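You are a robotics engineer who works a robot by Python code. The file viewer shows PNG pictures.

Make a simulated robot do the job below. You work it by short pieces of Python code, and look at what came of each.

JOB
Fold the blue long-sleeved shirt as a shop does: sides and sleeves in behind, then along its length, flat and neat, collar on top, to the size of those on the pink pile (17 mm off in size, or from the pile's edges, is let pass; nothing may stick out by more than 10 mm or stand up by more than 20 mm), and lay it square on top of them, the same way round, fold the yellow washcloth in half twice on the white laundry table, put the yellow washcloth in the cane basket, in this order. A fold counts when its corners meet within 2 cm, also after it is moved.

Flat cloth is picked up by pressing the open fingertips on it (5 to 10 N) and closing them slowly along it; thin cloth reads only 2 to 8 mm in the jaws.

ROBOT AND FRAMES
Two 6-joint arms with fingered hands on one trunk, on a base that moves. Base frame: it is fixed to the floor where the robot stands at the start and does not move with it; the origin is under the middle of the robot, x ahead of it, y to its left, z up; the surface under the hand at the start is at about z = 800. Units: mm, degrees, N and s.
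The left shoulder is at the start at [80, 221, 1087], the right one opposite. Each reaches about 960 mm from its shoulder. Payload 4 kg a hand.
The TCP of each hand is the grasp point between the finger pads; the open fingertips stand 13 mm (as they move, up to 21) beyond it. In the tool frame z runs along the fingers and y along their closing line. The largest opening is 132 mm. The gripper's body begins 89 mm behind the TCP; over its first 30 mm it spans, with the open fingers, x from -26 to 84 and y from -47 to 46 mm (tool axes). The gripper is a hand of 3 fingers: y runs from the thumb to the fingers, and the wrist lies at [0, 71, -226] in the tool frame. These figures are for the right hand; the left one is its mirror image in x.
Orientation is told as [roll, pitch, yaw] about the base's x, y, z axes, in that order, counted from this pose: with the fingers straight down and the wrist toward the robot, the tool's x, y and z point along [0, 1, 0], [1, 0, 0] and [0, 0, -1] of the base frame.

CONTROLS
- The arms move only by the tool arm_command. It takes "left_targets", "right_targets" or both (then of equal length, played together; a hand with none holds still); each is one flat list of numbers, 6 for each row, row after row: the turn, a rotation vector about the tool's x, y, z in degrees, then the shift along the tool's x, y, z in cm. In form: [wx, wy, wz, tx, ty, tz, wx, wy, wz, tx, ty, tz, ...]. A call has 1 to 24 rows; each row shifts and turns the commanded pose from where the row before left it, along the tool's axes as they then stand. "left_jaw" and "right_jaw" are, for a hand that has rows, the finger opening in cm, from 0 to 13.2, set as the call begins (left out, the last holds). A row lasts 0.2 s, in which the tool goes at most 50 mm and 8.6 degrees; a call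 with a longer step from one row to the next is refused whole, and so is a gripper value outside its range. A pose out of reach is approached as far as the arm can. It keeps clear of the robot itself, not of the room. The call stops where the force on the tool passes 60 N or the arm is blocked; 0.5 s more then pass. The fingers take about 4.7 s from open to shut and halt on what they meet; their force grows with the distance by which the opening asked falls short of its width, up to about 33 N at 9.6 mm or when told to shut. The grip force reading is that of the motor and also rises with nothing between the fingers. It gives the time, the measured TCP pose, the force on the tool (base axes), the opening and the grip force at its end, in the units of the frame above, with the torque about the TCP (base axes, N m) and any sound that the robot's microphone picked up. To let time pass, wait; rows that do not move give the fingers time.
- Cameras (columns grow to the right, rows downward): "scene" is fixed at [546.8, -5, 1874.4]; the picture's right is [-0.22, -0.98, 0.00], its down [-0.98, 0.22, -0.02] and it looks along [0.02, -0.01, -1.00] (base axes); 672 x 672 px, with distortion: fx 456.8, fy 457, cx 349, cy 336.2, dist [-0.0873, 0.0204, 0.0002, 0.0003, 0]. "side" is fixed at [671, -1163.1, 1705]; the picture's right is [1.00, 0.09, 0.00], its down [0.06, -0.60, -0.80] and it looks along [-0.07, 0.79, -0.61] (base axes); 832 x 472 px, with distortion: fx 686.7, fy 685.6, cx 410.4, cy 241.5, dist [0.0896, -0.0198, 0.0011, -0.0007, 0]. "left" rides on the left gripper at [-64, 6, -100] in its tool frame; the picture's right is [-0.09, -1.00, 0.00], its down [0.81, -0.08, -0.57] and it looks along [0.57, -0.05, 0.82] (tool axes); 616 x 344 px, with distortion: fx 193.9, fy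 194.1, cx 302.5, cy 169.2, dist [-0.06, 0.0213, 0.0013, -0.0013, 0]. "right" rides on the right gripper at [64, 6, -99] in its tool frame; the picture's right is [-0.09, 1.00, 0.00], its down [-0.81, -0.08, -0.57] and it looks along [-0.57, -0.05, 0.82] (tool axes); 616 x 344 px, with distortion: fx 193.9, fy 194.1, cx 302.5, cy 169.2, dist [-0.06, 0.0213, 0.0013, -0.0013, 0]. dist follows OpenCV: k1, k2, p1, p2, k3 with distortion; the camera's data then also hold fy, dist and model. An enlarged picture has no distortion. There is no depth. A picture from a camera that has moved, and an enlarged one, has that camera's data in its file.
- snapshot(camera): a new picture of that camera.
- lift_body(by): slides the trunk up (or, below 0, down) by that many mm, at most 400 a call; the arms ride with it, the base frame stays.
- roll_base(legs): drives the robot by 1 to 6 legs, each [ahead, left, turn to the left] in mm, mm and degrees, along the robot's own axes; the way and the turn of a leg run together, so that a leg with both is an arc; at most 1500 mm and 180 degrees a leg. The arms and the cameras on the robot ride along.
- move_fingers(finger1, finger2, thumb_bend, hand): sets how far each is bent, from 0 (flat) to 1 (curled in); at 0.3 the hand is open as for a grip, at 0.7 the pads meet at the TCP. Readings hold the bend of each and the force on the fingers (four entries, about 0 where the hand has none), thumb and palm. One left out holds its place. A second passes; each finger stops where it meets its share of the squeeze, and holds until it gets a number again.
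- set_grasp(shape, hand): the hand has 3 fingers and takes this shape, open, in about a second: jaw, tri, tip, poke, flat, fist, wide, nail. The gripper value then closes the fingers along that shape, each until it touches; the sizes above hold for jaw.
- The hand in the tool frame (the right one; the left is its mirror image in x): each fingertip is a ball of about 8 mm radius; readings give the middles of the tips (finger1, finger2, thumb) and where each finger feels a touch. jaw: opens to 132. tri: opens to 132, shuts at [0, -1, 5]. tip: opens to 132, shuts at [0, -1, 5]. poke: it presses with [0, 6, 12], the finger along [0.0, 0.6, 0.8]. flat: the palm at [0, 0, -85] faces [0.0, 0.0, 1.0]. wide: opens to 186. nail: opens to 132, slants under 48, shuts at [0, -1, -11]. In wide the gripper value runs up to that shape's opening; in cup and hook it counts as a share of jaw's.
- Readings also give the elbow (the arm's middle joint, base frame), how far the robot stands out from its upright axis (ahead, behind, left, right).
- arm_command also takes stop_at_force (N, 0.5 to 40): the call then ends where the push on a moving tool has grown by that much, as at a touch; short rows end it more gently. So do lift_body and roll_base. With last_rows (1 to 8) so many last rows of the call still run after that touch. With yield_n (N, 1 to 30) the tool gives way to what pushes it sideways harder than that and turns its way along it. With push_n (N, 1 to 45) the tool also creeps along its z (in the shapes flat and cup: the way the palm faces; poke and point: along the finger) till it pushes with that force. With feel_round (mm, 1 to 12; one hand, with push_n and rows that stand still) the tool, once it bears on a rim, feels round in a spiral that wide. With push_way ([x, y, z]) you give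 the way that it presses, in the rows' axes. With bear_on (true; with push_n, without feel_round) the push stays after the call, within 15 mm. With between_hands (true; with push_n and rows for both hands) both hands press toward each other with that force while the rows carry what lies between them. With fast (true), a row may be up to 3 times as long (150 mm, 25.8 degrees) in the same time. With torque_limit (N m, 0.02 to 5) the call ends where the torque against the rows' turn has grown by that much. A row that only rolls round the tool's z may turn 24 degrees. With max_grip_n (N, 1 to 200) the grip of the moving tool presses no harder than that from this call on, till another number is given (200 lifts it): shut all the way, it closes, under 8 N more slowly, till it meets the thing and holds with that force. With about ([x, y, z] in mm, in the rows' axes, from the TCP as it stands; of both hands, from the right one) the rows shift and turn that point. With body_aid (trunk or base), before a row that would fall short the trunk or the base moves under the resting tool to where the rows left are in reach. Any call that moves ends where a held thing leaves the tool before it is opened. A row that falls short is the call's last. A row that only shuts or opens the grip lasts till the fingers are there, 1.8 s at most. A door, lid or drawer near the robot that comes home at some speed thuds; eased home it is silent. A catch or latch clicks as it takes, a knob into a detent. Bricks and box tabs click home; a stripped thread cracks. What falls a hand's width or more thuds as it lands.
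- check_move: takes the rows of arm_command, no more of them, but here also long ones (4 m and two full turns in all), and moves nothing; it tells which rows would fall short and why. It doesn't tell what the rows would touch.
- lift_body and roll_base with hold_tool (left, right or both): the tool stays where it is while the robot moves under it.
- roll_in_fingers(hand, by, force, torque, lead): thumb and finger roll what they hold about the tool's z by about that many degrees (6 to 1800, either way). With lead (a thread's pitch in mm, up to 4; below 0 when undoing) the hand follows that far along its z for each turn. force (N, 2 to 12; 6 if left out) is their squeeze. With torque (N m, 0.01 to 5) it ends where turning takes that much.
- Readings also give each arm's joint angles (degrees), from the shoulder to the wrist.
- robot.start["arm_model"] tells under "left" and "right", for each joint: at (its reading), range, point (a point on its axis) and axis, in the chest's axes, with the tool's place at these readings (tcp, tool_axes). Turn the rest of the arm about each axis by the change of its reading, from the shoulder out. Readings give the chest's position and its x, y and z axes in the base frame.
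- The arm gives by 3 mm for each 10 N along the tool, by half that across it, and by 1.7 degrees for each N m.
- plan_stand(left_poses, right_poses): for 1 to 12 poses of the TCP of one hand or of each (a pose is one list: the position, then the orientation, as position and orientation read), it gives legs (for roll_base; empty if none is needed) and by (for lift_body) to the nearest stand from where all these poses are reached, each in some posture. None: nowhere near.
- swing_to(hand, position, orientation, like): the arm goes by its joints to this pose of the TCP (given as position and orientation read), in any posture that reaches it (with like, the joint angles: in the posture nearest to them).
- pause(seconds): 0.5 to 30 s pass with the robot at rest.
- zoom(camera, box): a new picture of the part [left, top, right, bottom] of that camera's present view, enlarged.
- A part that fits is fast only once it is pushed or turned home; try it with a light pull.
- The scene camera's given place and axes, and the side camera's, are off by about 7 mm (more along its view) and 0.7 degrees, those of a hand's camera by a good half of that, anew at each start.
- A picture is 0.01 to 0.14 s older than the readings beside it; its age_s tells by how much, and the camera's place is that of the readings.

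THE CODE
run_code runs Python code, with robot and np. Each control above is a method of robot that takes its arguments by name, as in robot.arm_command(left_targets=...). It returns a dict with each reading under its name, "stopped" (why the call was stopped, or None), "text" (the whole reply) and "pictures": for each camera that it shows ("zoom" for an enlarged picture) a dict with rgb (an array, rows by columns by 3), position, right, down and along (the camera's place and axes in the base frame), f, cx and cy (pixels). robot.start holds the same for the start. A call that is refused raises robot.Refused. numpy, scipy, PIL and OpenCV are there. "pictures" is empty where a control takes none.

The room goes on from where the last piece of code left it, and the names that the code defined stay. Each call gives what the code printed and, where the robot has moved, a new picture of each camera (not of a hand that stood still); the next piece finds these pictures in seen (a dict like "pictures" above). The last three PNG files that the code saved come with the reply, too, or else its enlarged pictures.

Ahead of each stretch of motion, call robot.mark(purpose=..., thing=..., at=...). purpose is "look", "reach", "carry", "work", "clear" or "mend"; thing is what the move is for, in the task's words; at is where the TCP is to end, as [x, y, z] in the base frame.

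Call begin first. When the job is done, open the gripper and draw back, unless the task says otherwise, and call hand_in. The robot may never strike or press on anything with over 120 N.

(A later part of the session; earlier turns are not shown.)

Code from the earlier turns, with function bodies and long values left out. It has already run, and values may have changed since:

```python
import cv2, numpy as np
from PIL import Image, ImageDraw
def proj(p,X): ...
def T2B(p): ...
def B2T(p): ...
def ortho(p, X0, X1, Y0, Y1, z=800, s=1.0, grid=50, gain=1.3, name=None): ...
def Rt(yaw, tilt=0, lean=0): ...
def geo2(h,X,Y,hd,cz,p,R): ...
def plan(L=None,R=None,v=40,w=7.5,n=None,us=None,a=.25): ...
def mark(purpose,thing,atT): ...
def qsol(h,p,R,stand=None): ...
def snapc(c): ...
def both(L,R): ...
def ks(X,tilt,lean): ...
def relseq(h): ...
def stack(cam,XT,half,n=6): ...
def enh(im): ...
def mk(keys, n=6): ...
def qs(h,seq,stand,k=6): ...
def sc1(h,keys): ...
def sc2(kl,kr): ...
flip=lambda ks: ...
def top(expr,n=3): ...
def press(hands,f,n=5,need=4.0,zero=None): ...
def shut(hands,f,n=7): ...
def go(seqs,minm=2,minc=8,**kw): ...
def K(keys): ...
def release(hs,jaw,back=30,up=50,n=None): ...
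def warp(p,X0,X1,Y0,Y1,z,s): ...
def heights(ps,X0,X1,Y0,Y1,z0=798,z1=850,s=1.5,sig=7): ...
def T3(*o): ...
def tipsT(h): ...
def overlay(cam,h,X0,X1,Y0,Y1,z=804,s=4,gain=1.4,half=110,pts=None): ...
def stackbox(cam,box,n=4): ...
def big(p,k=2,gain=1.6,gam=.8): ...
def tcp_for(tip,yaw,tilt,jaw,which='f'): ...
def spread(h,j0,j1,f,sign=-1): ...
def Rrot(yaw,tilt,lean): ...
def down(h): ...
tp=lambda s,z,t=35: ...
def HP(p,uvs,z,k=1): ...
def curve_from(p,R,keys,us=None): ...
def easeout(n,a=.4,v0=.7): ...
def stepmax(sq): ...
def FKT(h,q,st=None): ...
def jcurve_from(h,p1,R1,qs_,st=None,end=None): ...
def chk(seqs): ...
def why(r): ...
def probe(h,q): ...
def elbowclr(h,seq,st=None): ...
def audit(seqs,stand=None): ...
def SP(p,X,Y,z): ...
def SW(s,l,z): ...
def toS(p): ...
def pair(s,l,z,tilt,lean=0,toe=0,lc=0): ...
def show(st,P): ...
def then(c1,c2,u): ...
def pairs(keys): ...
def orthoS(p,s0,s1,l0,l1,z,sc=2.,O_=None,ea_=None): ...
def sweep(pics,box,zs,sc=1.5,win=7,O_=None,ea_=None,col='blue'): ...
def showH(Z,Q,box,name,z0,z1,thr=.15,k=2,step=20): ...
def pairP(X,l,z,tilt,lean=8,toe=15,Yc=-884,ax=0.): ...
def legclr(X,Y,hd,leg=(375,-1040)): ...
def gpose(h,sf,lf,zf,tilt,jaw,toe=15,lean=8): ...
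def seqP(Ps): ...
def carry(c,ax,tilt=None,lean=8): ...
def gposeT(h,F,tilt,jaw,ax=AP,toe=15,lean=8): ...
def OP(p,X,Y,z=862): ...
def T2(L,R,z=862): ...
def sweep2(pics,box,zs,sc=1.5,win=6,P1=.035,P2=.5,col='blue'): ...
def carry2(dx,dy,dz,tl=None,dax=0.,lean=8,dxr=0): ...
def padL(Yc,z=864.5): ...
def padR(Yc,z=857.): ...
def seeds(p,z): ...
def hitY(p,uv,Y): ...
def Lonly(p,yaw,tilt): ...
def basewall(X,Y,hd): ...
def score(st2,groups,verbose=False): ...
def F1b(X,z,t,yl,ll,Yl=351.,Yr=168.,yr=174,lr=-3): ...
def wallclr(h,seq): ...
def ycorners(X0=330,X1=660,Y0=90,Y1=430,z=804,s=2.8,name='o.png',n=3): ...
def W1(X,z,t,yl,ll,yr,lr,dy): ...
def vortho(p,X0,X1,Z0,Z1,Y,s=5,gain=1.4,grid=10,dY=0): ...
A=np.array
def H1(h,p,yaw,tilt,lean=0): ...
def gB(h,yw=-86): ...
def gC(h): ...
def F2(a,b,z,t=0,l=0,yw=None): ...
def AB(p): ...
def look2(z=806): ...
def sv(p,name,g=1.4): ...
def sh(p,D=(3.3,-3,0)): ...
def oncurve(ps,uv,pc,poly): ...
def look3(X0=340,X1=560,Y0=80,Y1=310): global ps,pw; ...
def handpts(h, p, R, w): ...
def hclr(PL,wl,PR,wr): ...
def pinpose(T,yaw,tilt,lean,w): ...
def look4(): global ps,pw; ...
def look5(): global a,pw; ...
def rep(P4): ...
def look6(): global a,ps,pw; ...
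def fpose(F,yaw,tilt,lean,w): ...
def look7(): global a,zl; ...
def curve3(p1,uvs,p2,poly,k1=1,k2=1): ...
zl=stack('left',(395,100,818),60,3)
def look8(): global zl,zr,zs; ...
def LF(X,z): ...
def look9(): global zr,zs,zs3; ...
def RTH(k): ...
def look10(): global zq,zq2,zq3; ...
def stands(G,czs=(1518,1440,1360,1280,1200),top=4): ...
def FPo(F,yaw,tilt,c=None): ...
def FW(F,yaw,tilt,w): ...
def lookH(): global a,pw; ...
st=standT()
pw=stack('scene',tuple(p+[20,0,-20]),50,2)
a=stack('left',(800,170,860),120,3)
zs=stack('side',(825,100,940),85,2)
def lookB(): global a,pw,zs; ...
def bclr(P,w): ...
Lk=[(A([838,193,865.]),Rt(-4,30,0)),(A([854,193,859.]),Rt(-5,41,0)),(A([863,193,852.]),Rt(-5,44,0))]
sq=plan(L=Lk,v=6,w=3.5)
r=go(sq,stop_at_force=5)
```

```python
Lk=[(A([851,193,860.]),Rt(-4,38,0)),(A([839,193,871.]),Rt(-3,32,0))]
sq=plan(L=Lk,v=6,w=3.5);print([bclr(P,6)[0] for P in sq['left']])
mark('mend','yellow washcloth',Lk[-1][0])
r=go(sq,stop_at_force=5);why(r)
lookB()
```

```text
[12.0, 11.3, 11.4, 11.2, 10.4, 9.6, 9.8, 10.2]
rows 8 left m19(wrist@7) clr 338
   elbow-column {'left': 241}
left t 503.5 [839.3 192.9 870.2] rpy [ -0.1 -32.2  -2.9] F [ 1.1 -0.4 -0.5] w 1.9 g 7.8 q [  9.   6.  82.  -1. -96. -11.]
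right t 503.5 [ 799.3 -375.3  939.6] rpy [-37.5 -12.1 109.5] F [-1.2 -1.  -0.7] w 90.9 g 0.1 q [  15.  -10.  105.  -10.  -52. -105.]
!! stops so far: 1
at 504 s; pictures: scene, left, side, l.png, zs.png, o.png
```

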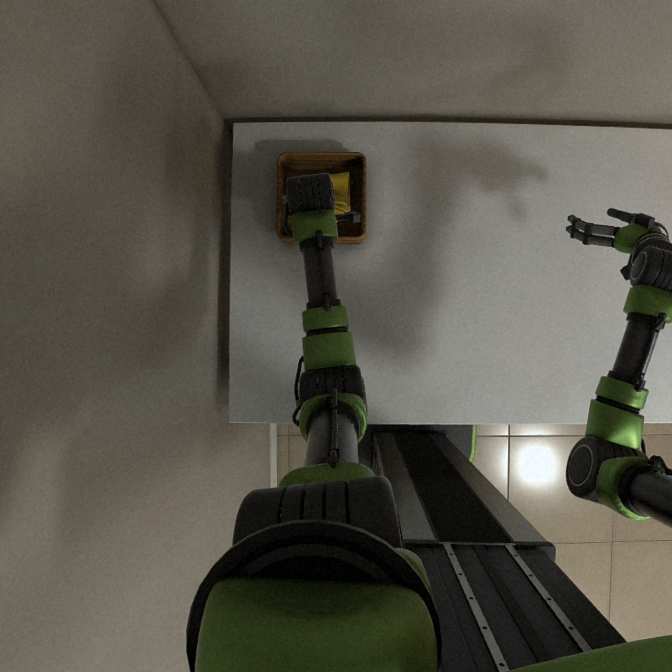

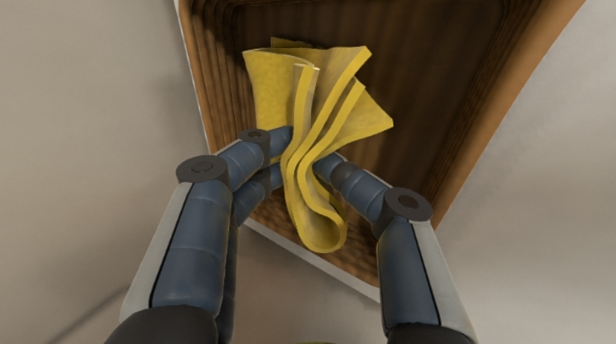

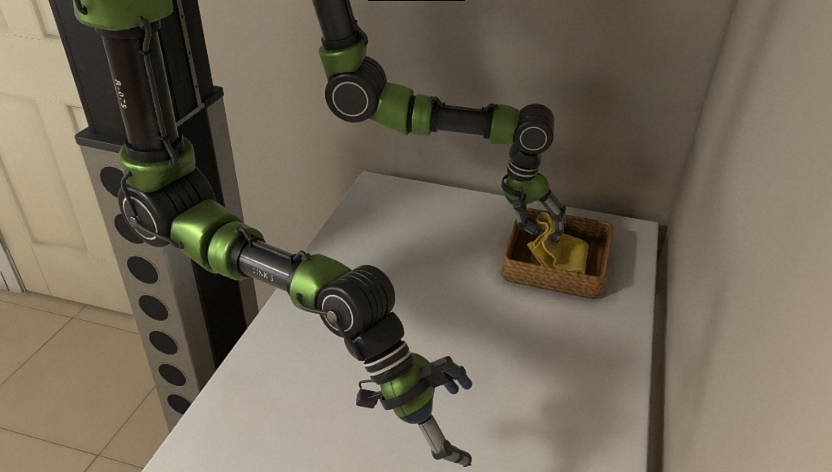

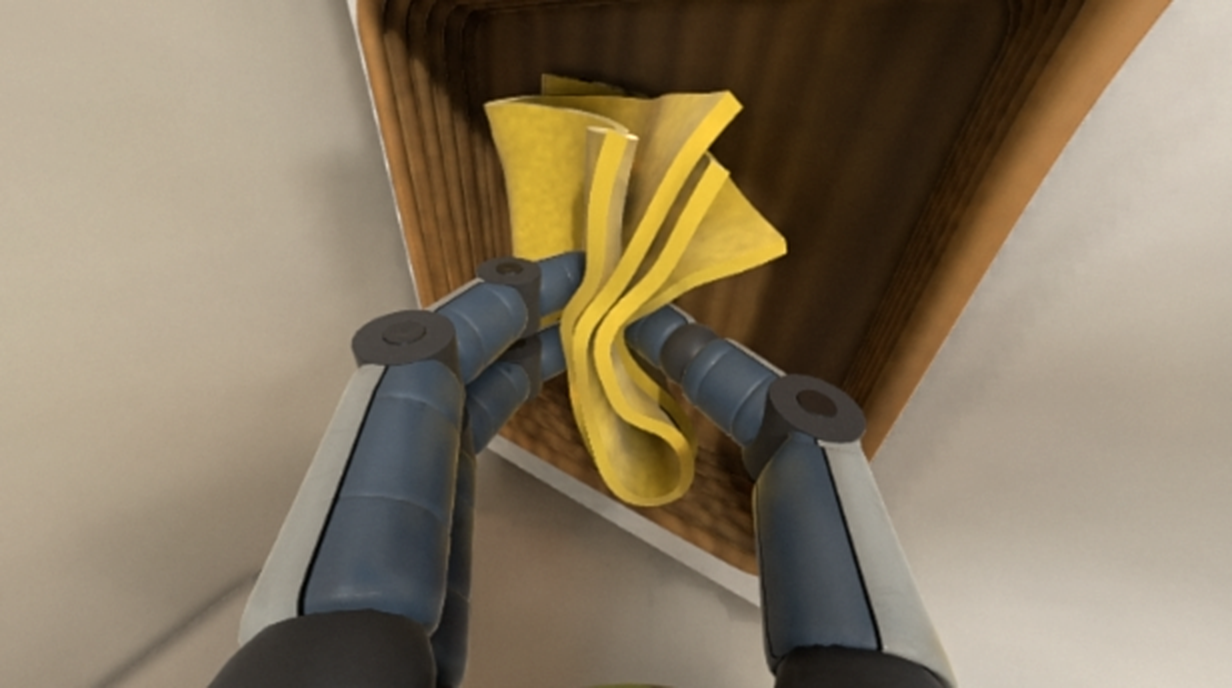

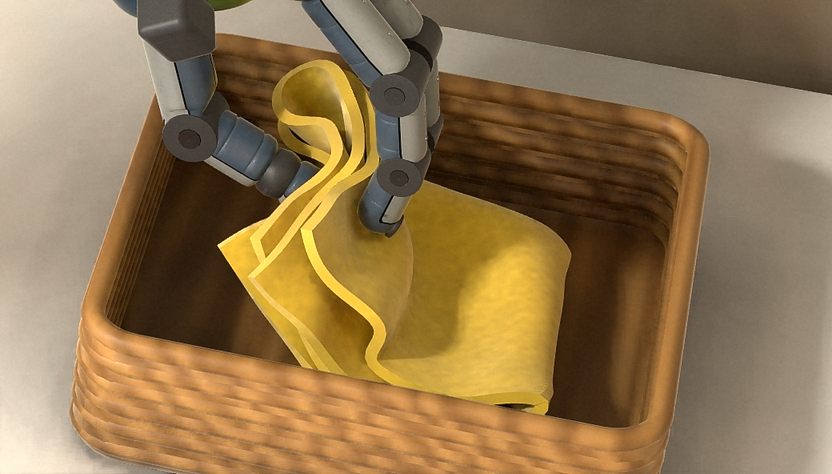

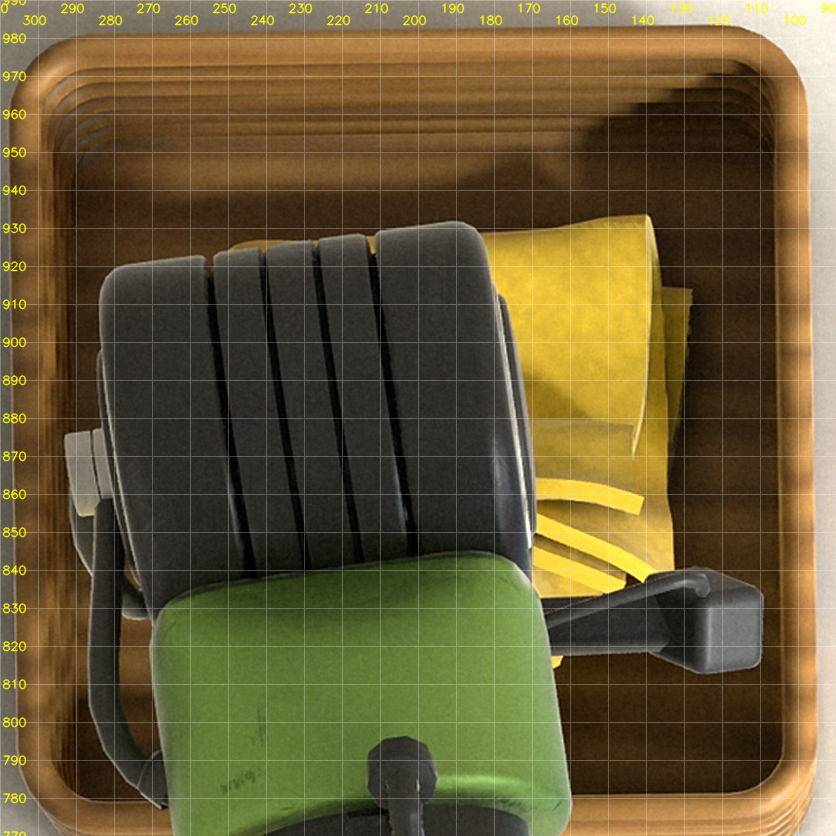

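```python
Lk=[(A([836,193,873.]),Rt(-3,29,0)),(A([826,193,881.]),Rt(-3,25,0)),(A([814,193,893.]),Rt(-3,27,0)),(A([802,196,925.]),Rt(-3,38,0))]
sq=plan(L=Lk,v=8,w=3.5);print(len(sq['left']),[bclr(P,min(30,6+6*i))[0] for i,P in enumerate(sq['left'])]);qs('left',sq['left'],st,2)
print([handpts('left',*P,min(30,6+6*i))[0][0].round().tolist() for i,P in enumerate(sq['left'])])
```

```text
16 [9.8, 9.0, 8.8, 9.8, 11.4, 13.8, 14.8, 17.3, 19.9, 23.1, 26.5, 30.3, 34.0, 36.8, 38.6, 39.2]
    [9, 7, 81, -1, -96, -11]    [9, 7, 81, -2, -98, -11]    [9, 8, 81, -3, -102, -11]    [9, 7, 84, -3, -105, -11]    [9, 4, 90, -2, -105, -12]    [10, 1, 94, -2, -103, -12]    [10, -2, 98, -1, -100, -13]    [11, -3, 100, -1, -99, -13]
[[831.0, 193.0, 861.0], [828.0, 193.0, 860.0], [824.0, 194.0, 859.0], [819.0, 194.0, 860.0], [811.0, 194.0, 863.0], [805.0, 194.0, 868.0], [800.0, 194.0, 873.0], [795.0, 194.0, 878.0], [792.0, 194.0, 883.0], [790.0, 194.0, 887.0], [788.0, 195.0, 892.0], [786.0, 195.0, 897.0], [786.0, 196.0, 901.0], [785.0, 196.0, 905.0], [786.0, 197.0, 906.0], [786.0, 197.0, 907.0]]
at 504 s; pictures: none, as the robot has not moved
```

```python
mark('clear','yellow washcloth',Lk[-1][0])
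r=go(sq,lj=30);why(r)
def lookC():
    global a,zs,pw,zl
    a=snapc('left')
    zl=stack('left',(830,150,815),110,3);Image.fromarray(np.clip(zl['rgb']*1.7,0,255).astype(np.uint8)).resize((1232,692),Image.LANCZOS).save('l.png')
    zs=stack('side',(860,192,830),62,3);sv(zs,'zs.png',1.7)
    pw=stack('scene',(860,196,815),48,3);ortho(sh(pw),760,970,90,300,z=815,s=4,grid=10,gain=1.9,name='o.png')
lookC()
```

```text
rows 16 left m10(wrist@7) clr 336
   elbow-column {'left': 196}
left t 507.0 [802.2 195.3 925.6] rpy [  0.2 -37.8  -3. ] F [ 0.3 -0.  -0.6] w 31.4 g 0.1 q [  11.   -3.  101.   -1. -100.  -13.]
right t 507.0 [ 799.2 -375.3  939.6] rpy [-37.5 -12.1 109.5] F [-1.4 -1.  -0.7] w 90.9 g 0.0 q [  15.  -10.  105.  -10.  -52. -105.]
!! stops so far: 1
at 507 s; pictures: scene, left, side, l.png, zs.png, o.png
```

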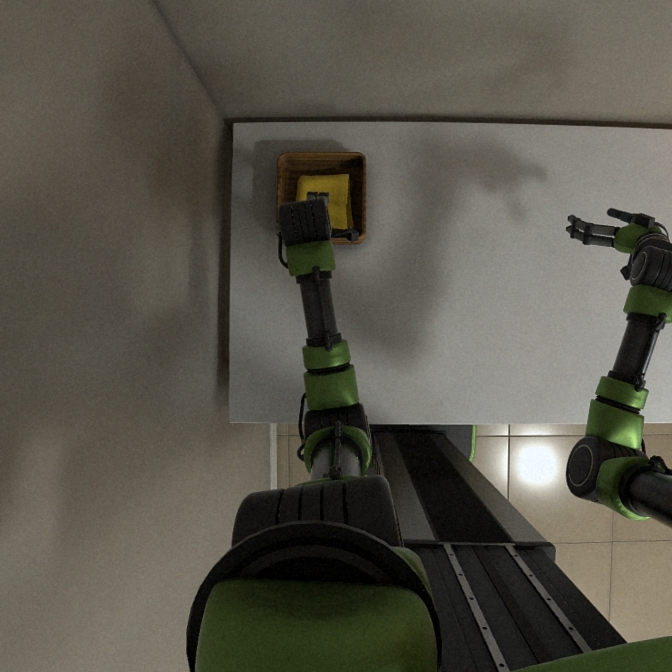

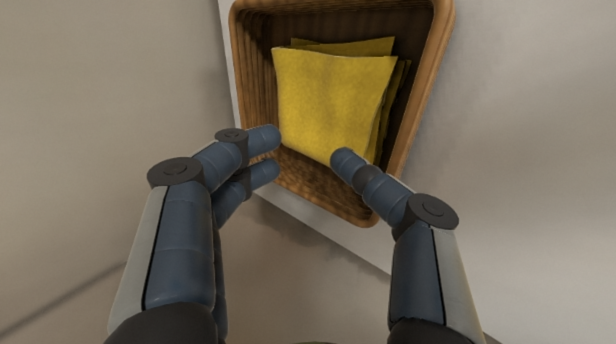

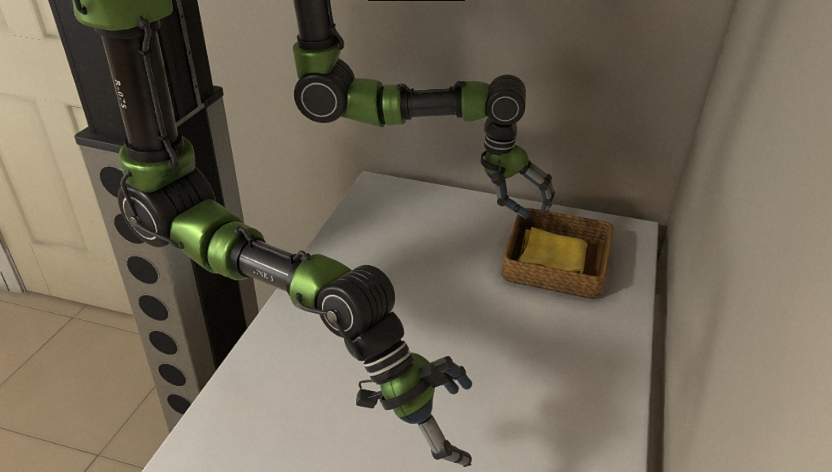

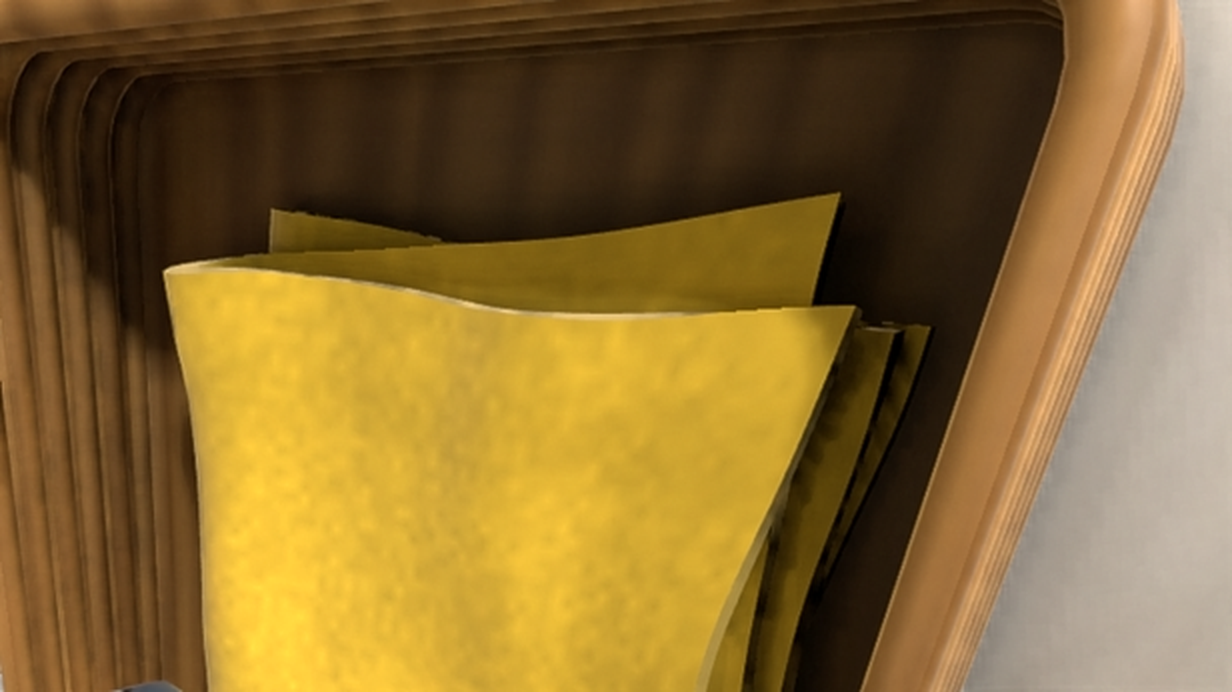

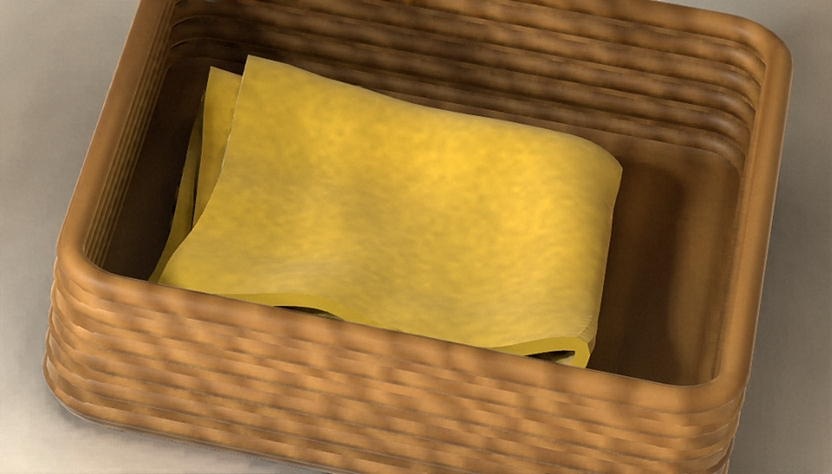

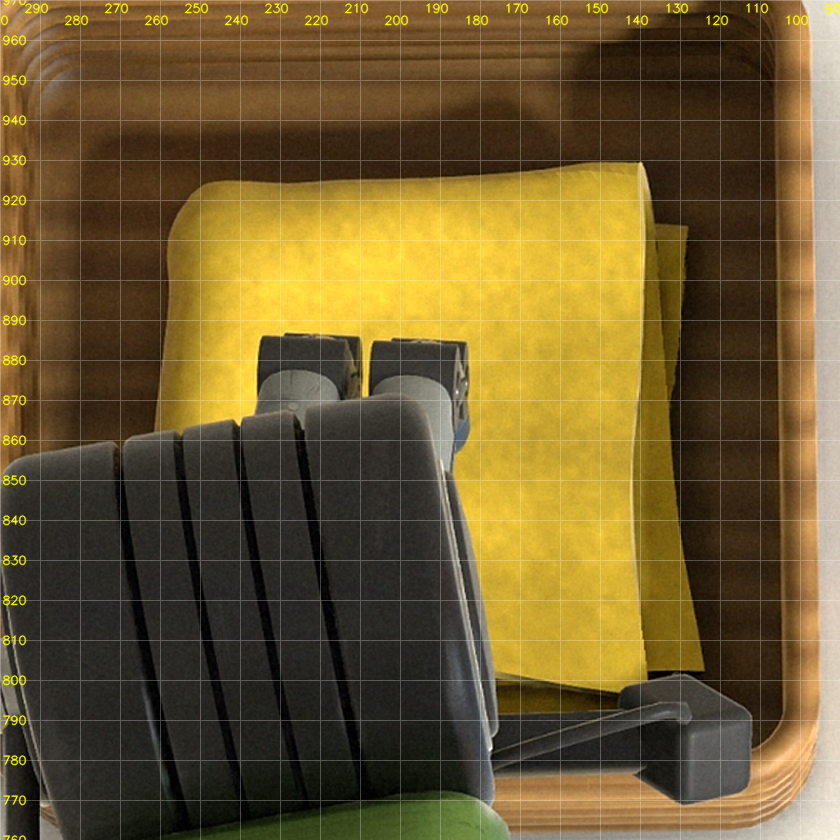

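```python
zc=stack('left',(792,135,815),45,5);Image.fromarray(np.clip(zc['rgb']*2.4,0,255).astype(np.uint8)).resize((1232,692),Image.LANCZOS).save('l.png')
pc=stack('scene',(800,140,815),20,5);Image.fromarray(np.clip(pc['rgb']*2.3,0,255).astype(np.uint8)).save('s.png');print(pc['rgb'].shape,B2T(zc['position']))
zf=stack('left',(918,140,818),35,5);Image.fromarray(np.clip(zf['rgb']*2.2,0,255).astype(np.uint8)).resize((1232,692),Image.LANCZOS).save('f.png')
```

```text
(672, 672, 3) [ 743.9  136.3 1007.2]
at 507 s; pictures: l.png, s.png, f.png
```

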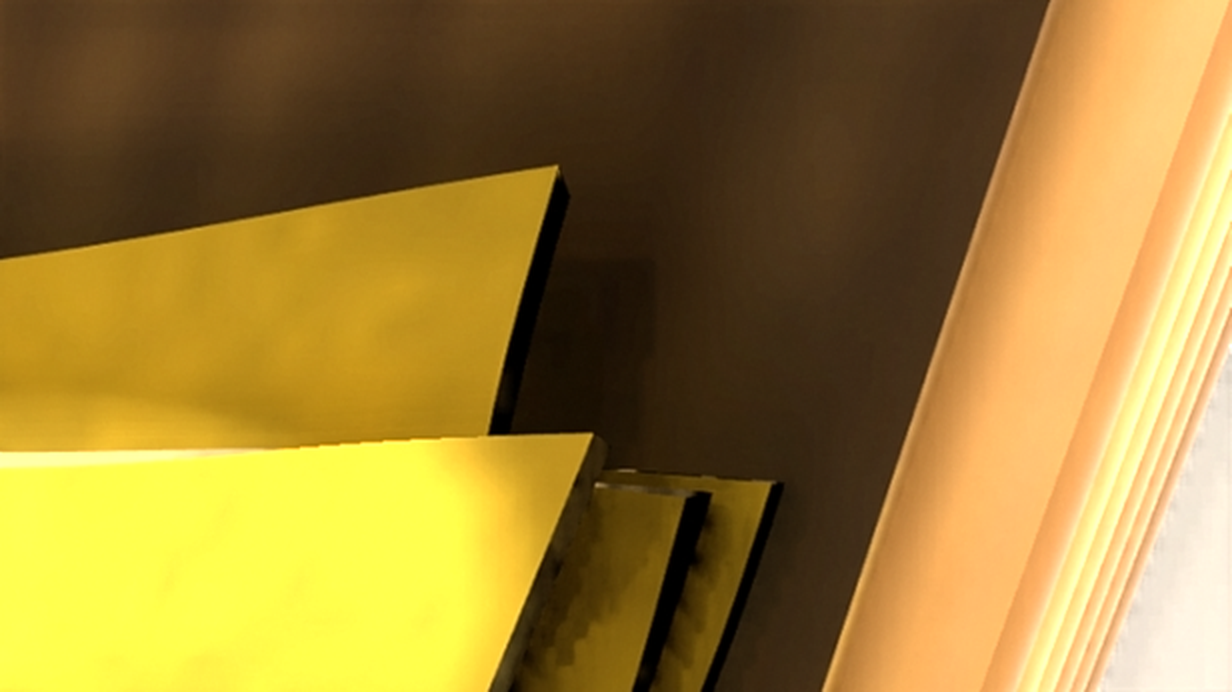

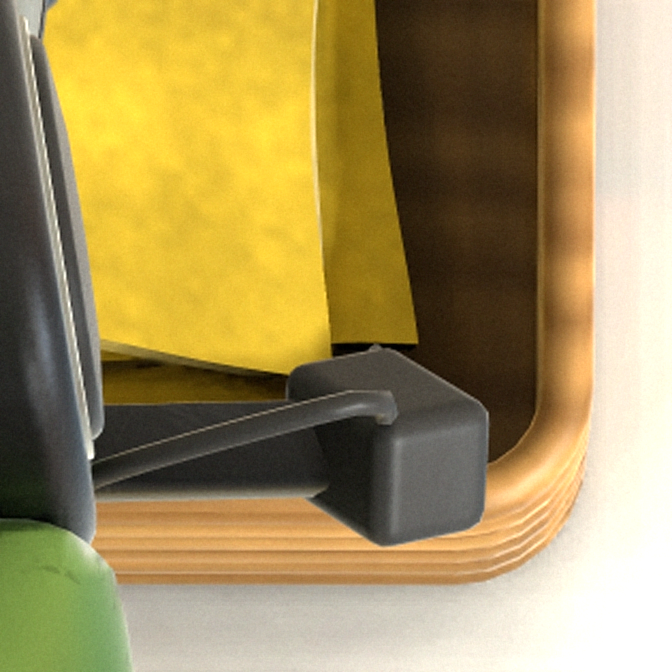

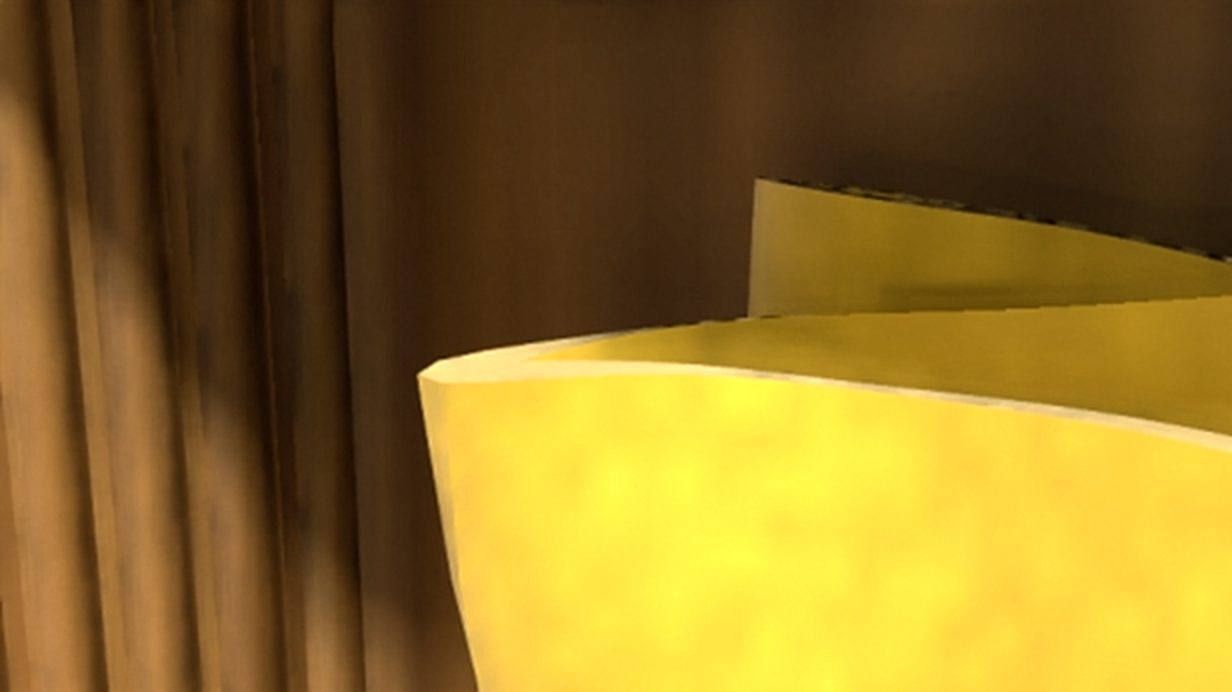

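```python
for k,uv,zz in[('inner',(555,166),(816,819,822,825)),('top',(592,433),(822,826,830,834)),('2nd',(694,492),(812,815,818)),('bot',(773,482),(807,809,812))]:
    print(k,[HP(zc,[uv],z,2)[0].tolist() for z in zz])
print('inner',T3((zc,(277.5,83)),(sh(pc),(417,344))),[HP(sh(pc),[(417,344)],z)[0].tolist() for z in(816,822)])
print('top',[HP(sh(pc),[(332,379)],z)[0].tolist() for z in(822,828,834)],T3((zc,(296,216.5)),(sh(pc),(332,379))),T3((zc,(296,216.5)),(sh(zs),(155,285))))
print('far flap',T3((zf,(210,187)),(sh(zs),(590,345))),[HP(zf,[(420,375)],z,2)[0].tolist() for z in(822,826,830)],'far base',[HP(zf,[(757,179)],z,2)[0].tolist() for z in(809,812)])
```

```text
inner [[798.1, 125.8, 816.0], [797.3, 126.0, 819.0], [796.4, 126.1, 822.0], [795.6, 126.3, 825.0]]
top [[790.1, 139.4, 822.0], [789.1, 139.4, 826.0], [788.1, 139.3, 830.0], [787.1, 139.2, 834.0]]
2nd [[785.4, 142.4, 812.0], [784.7, 142.3, 815.0], [784.1, 142.2, 818.0]]
bot [[781.9, 141.6, 807.0], [781.5, 141.6, 809.0], [781.0, 141.5, 812.0]]
inner (array([812.7, 123.7, 768.5]), np.float64(1.2)) [[801.8, 123.9, 816.0], [800.3, 123.8, 822.0]]
top [[794.4, 137.6, 822.0], [792.9, 137.5, 828.0], [791.4, 137.4, 834.0]] (array([1015.9,  155.2,  -80.6]), np.float64(1.2)) (array([790. , 139.7, 827.7]), np.float64(1.4))
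far flap (array([919.6, 142.7, 836.4]), np.float64(1.6)) [[932.2, 142.4, 822.0], [928.1, 142.2, 826.0], [924.0, 142.1, 830.0]] far base [[913.1, 130.1, 809.0], [910.5, 130.2, 812.0]]
at 507 s; pictures: none, as the robot has not moved
```

```python
def TH_(k,yaw=-68,tilt=35,w=72): return pinpose(k,yaw,tilt,0,w)
for k in([937,157,885],[937,157,850],[937,157,829],[922,153,829]):
    P=TH_(k);print(k,P[0].round(),bclr(P,72),qsol('left',*P).round(),geo2('left',*st,P[0][None],P[1][None])[0].min().round(),handpts('left',*P,72)[0][[1,2,3,4,8]].round().tolist())
Lk=[(A([865,178,935.]),Rt(-35,37,0)),TH_([932,158,890]),TH_([936.5,157,862])]
sq=plan(L=Lk,v=25,w=7);print(len(sq['left']),[bclr(P,72)[0] for P in sq['left']]);qs('left',sq['left'],st,3);audit(sq);chk(sq)
print(HP(snapc('scene'),[(330,122),(330,116)],800.5))
```

```text
[937, 157, 885] [950. 125. 914.] (18.5, 1, 0) [  6.  31.  52.  -5. -84. -73.] 21.0 [[931.0, 172.0, 895.0], [924.0, 190.0, 909.0], [922.0, 194.0, 938.0], [976.0, 93.0, 935.0], [953.0, 84.0, 935.0]]
[937, 157, 850] [950. 125. 879.] (6.0, 1, 0) [  6.  34.  41.  -5. -76. -72.] 11.0 [[931.0, 172.0, 860.0], [924.0, 190.0, 874.0], [922.0, 194.0, 903.0], [976.0, 93.0, 900.0], [953.0, 84.0, 900.0]]
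[937, 157, 829] [950. 125. 858.] (6.0, 1, 0) [  6.  37.  31.  -5. -70. -72.] 5.0 [[931.0, 172.0, 839.0], [924.0, 190.0, 853.0], [922.0, 194.0, 882.0], [976.0, 93.0, 879.0], [953.0, 84.0, 879.0]]
[922, 153, 829] [935. 121. 858.] (8.8, 1, 4) [  6.  32.  40.  -5. -74. -72.] 11.0 [[916.0, 168.0, 839.0], [909.0, 186.0, 853.0], [907.0, 190.0, 882.0], [961.0, 89.0, 879.0], [938.0, 80.0, 879.0]]
14 [24.7, 27.5, 33.2, 41.8, 50.8, 60.9, 72.8, 82.7, 61.6, 42.7, 28.4, 16.7, 7.5, 6.5]
    [11, -3, 100, -1, -99, -14]    [12, 3, 95, -1, -100, -30]    [12, 12, 84, -3, -98, -50]    [7, 25, 64, -4, -91, -66]    [6, 32, 47, -5, -81, -73]
rows 14 left m15(wrist@3) clr 336
   elbow-column {'left': 199}
every row is in reach
left fingertips at the last pose, as now bent (base frame): [[944.0, -119.0, 901.0], [968.0, -115.0, 901.0], [950.0, -79.0, 875.0]]
[[1059.   188.9  800.5]
 [1074.1  189.3  800.5]]
at 507 s; pictures: scene, side
```

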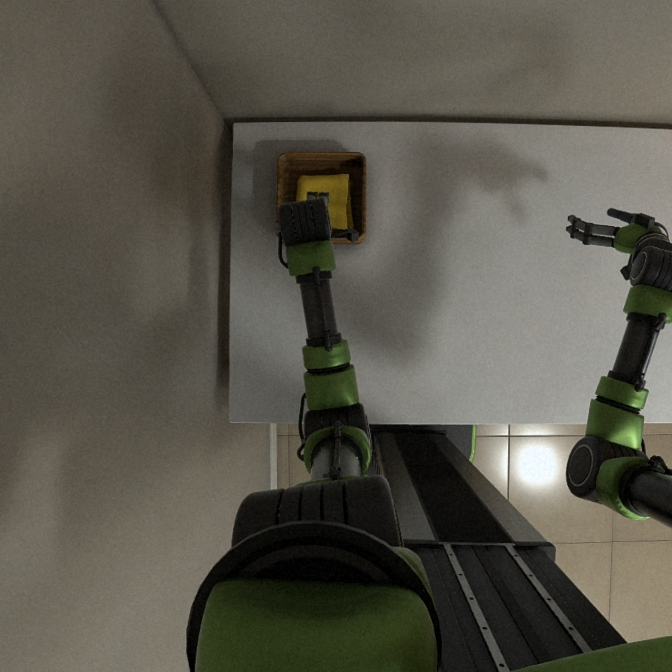

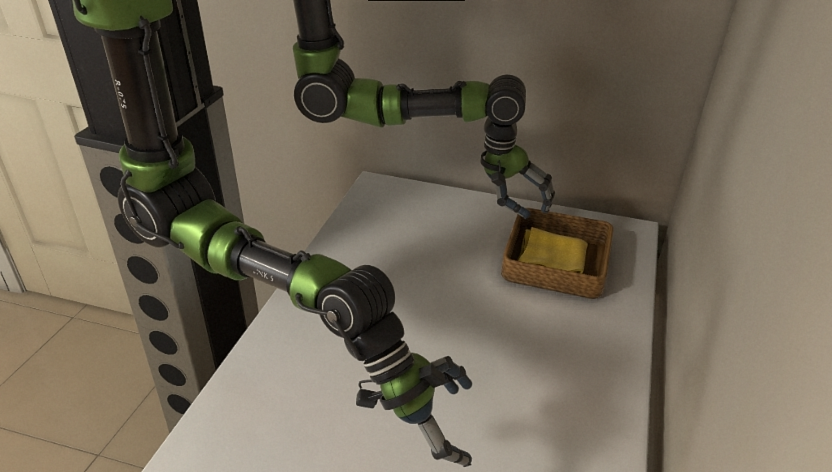

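```python
def TH_(k,yaw=-75,tilt=35,w=72): return pinpose(k,yaw,tilt,0,w)
Lk=[(A([865,178,930.]),Rt(-38,37,0)),TH_([930,158,888]),TH_([936,157,858])]
sq=plan(L=Lk,v=25,w=7);print([bclr(P,72)[0] for P in sq['left']],bclr(TH_([937,157,829]),72),qsol('left',*TH_([937,157,829])).round())
mark('mend','yellow washcloth',TH_([925,154,829])[0])
r=go(sq,lj=72);why(r);print(tipsT('left'))
def lookD():
    global a,zs,pw,zl
    a=snapc('left');Image.fromarray(np.clip(a['rgb']*1.6,0,255).astype(np.uint8)).resize((1232,688),Image.LANCZOS).save('l.png')
    zs=stack('side',(925,160,840),30,3);sv(zs,'zs.png',1.7)
    ortho(a,770,970,90,270,z=822,s=4.5,grid=10,gain=1.8,name='o.png')
lookD()
```

```text
[24.3, 25.9, 29.3, 35.3, 42.6, 50.6, 59.7, 71.1, 82.6, 66.0, 49.6, 35.2, 24.8, 12.9, 7.5, 7.0] (6.0, 1, 0) [  7.  39.  27.  -5. -68. -78.]
rows 16 left m12(reach@15) clr 336
   elbow-column {'left': 199}
left t 510.7 [945.  123.3 887.6] rpy [  0.  -35.3 -75.2] F [ 0.5 -0.1  0.5] w 71.0 g 0.0 q [  7.  33.  44.  -5. -78. -80.]
right t 510.7 [ 799.3 -375.3  939.6] rpy [-37.5 -12.1 109.5] F [-1.3 -1.3 -0.7] w 90.9 g 0.0 q [  15.  -10.  105.  -10.  -52. -105.]
!! stops so far: 1
[[942.9  83.2 908.8]
 [965.6  89.8 908. ]
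 [935.9 156.7 858.4]]
at 511 s; pictures: scene, left, side, l.png, zs.png, o.png
```

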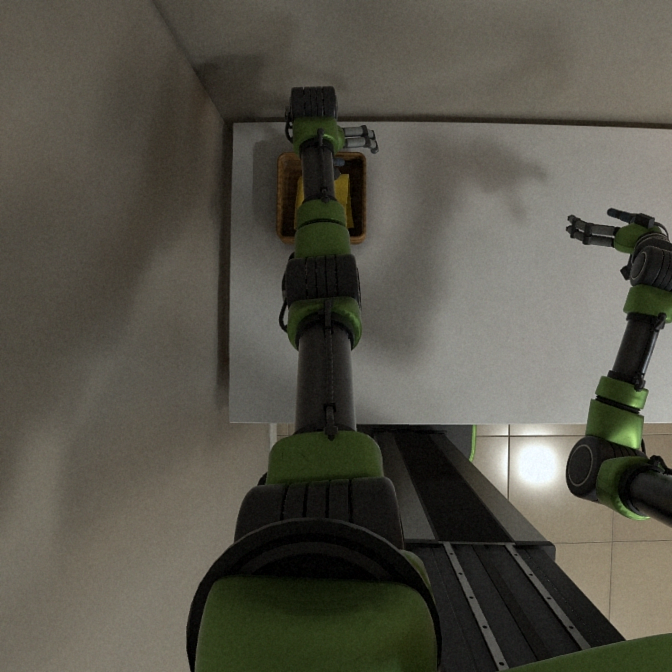

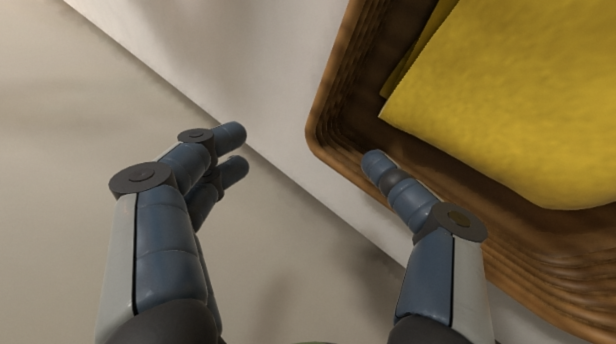

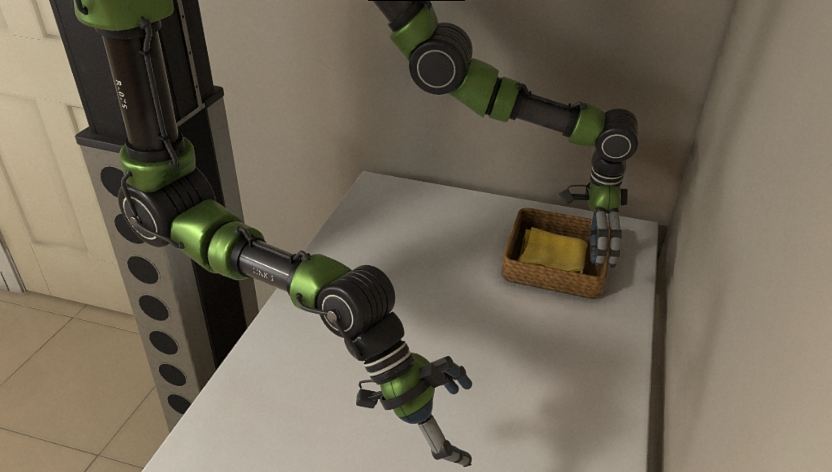

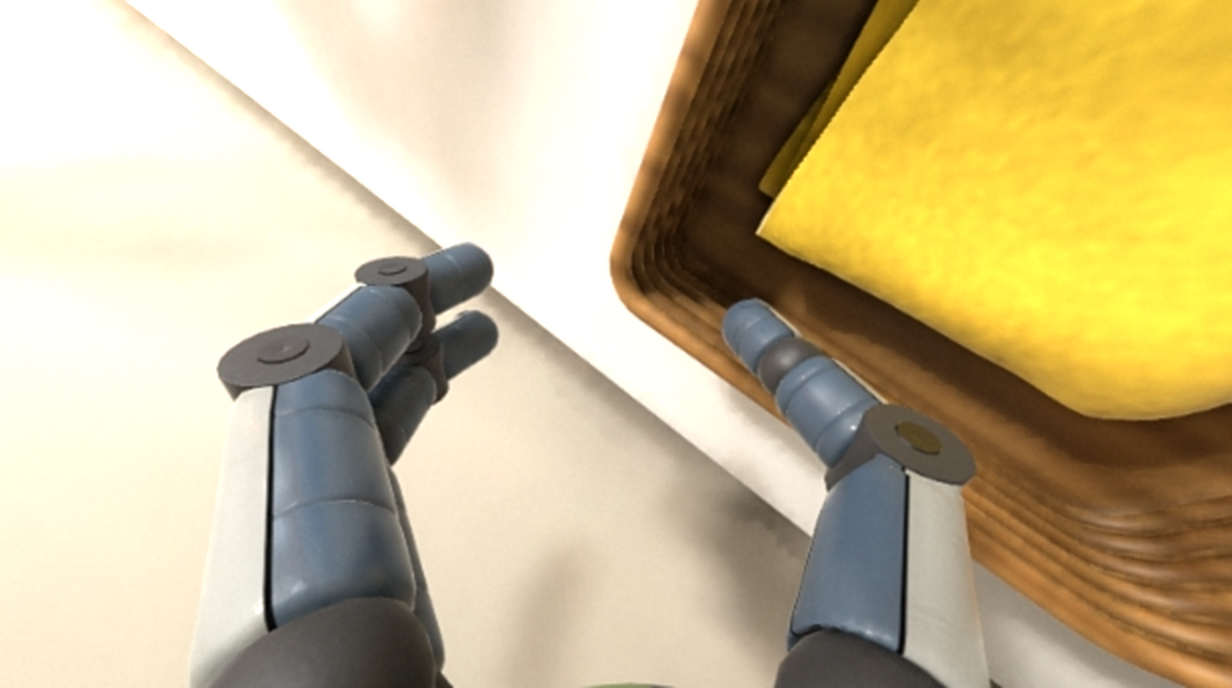

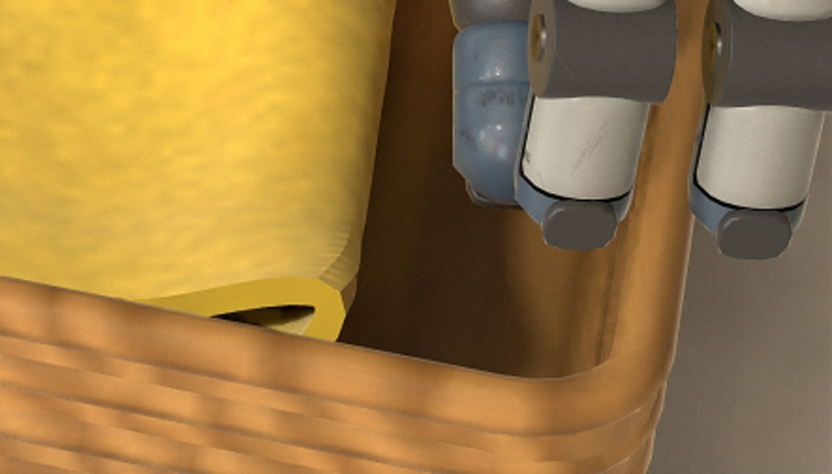

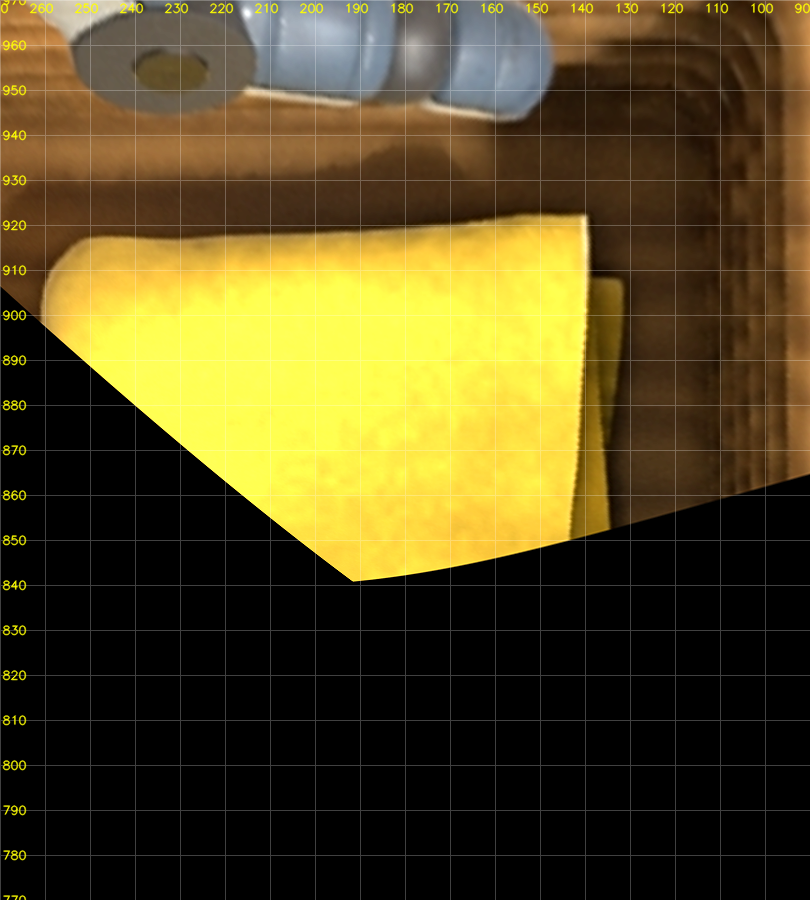

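```python
print('tip',T3((a,(378.5,116.5)),(zf,(210,187))),T3((a,(378.5,116.5)),(sh(zs),(343,292))))
print('base',T3((a,(379.5,93.5)),(zf,(378.5,89.5))))
print([HP(sh(zs),[(343,292),(300,277),(338,338)],z).tolist() for z in(826,832,838)])
u=proj(sh(zs),T2B(tipsT('left')[2])[None]);print(u)
```

```text
tip (array([916.8, 142.1, 837. ]), np.float64(0.3)) (array([918.4, 142.8, 837.5]), np.float64(1.9))
base (array([909.8, 130.5, 812.8]), np.float64(0.3))
[[[920.1, 158.8, 826.0], [913.7, 160.2, 826.0], [920.8, 147.8, 826.0]], [[920.2, 151.0, 832.0], [913.8, 152.4, 832.0], [920.8, 140.2, 832.0]], [[920.2, 143.3, 838.0], [913.8, 144.6, 838.0], [920.9, 132.5, 838.0]]]
[[488.8 149.4]]
at 511 s; pictures: none, as the robot has not moved
```

```python
def sceneC(name='o.png'):
    global pw
    pw=stack('scene',(850,150,818),40,4);ortho(sh(pw),770,940,105,205,z=818,s=5.5,grid=10,gain=2.0,name=name);return pw
pw0=sceneC('o0.png')
Lk=[TH_([934,156.5,842]),TH_([931,156,832]),TH_([926,155,831]),TH_([919.5,153,831])]
sq=plan(L=Lk,v=5,w=4);print([bclr(P,71)[0] for P in sq['left']])
mark('mend','yellow washcloth',Lk[-1][0])
r=go(sq,stop_at_force=5);why(r);print(tipsT('left'))
sceneC();a=snapc('left');ortho(a,840,960,100,270,z=830,s=4.5,grid=10,gain=1.5,name='l.png')
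```

```text
[6.7, 6.8, 7.2, 7.9, 8.6, 9.5, 10.6, 11.4, 11.0, 11.4, 11.6, 11.8]
rows 12 left m7(reach@6) clr 338
   elbow-column {'left': 397}
left t 514.2 [928.5 118.9 861.1] rpy [  0.2 -34.8 -75.3] F [ 0.3 -0.1  0.9] w 71.0 g 0.0 q [  6.  31.  43.  -5. -75. -79.]
right t 514.2 [ 799.3 -375.3  939.5] rpy [-37.5 -12.1 109.5] F [-1.3 -1.1 -0.7] w 90.9 g 0.1 q [  15.  -10.  105.  -10.  -52. -105.]
!! stops so far: 1
[[926.4  78.6 881.9]
 [949.   85.2 881.2]
 [919.3 152.6 832.2]]
at 514 s; pictures: scene, left, side, o0.png, o.png, l.png
```

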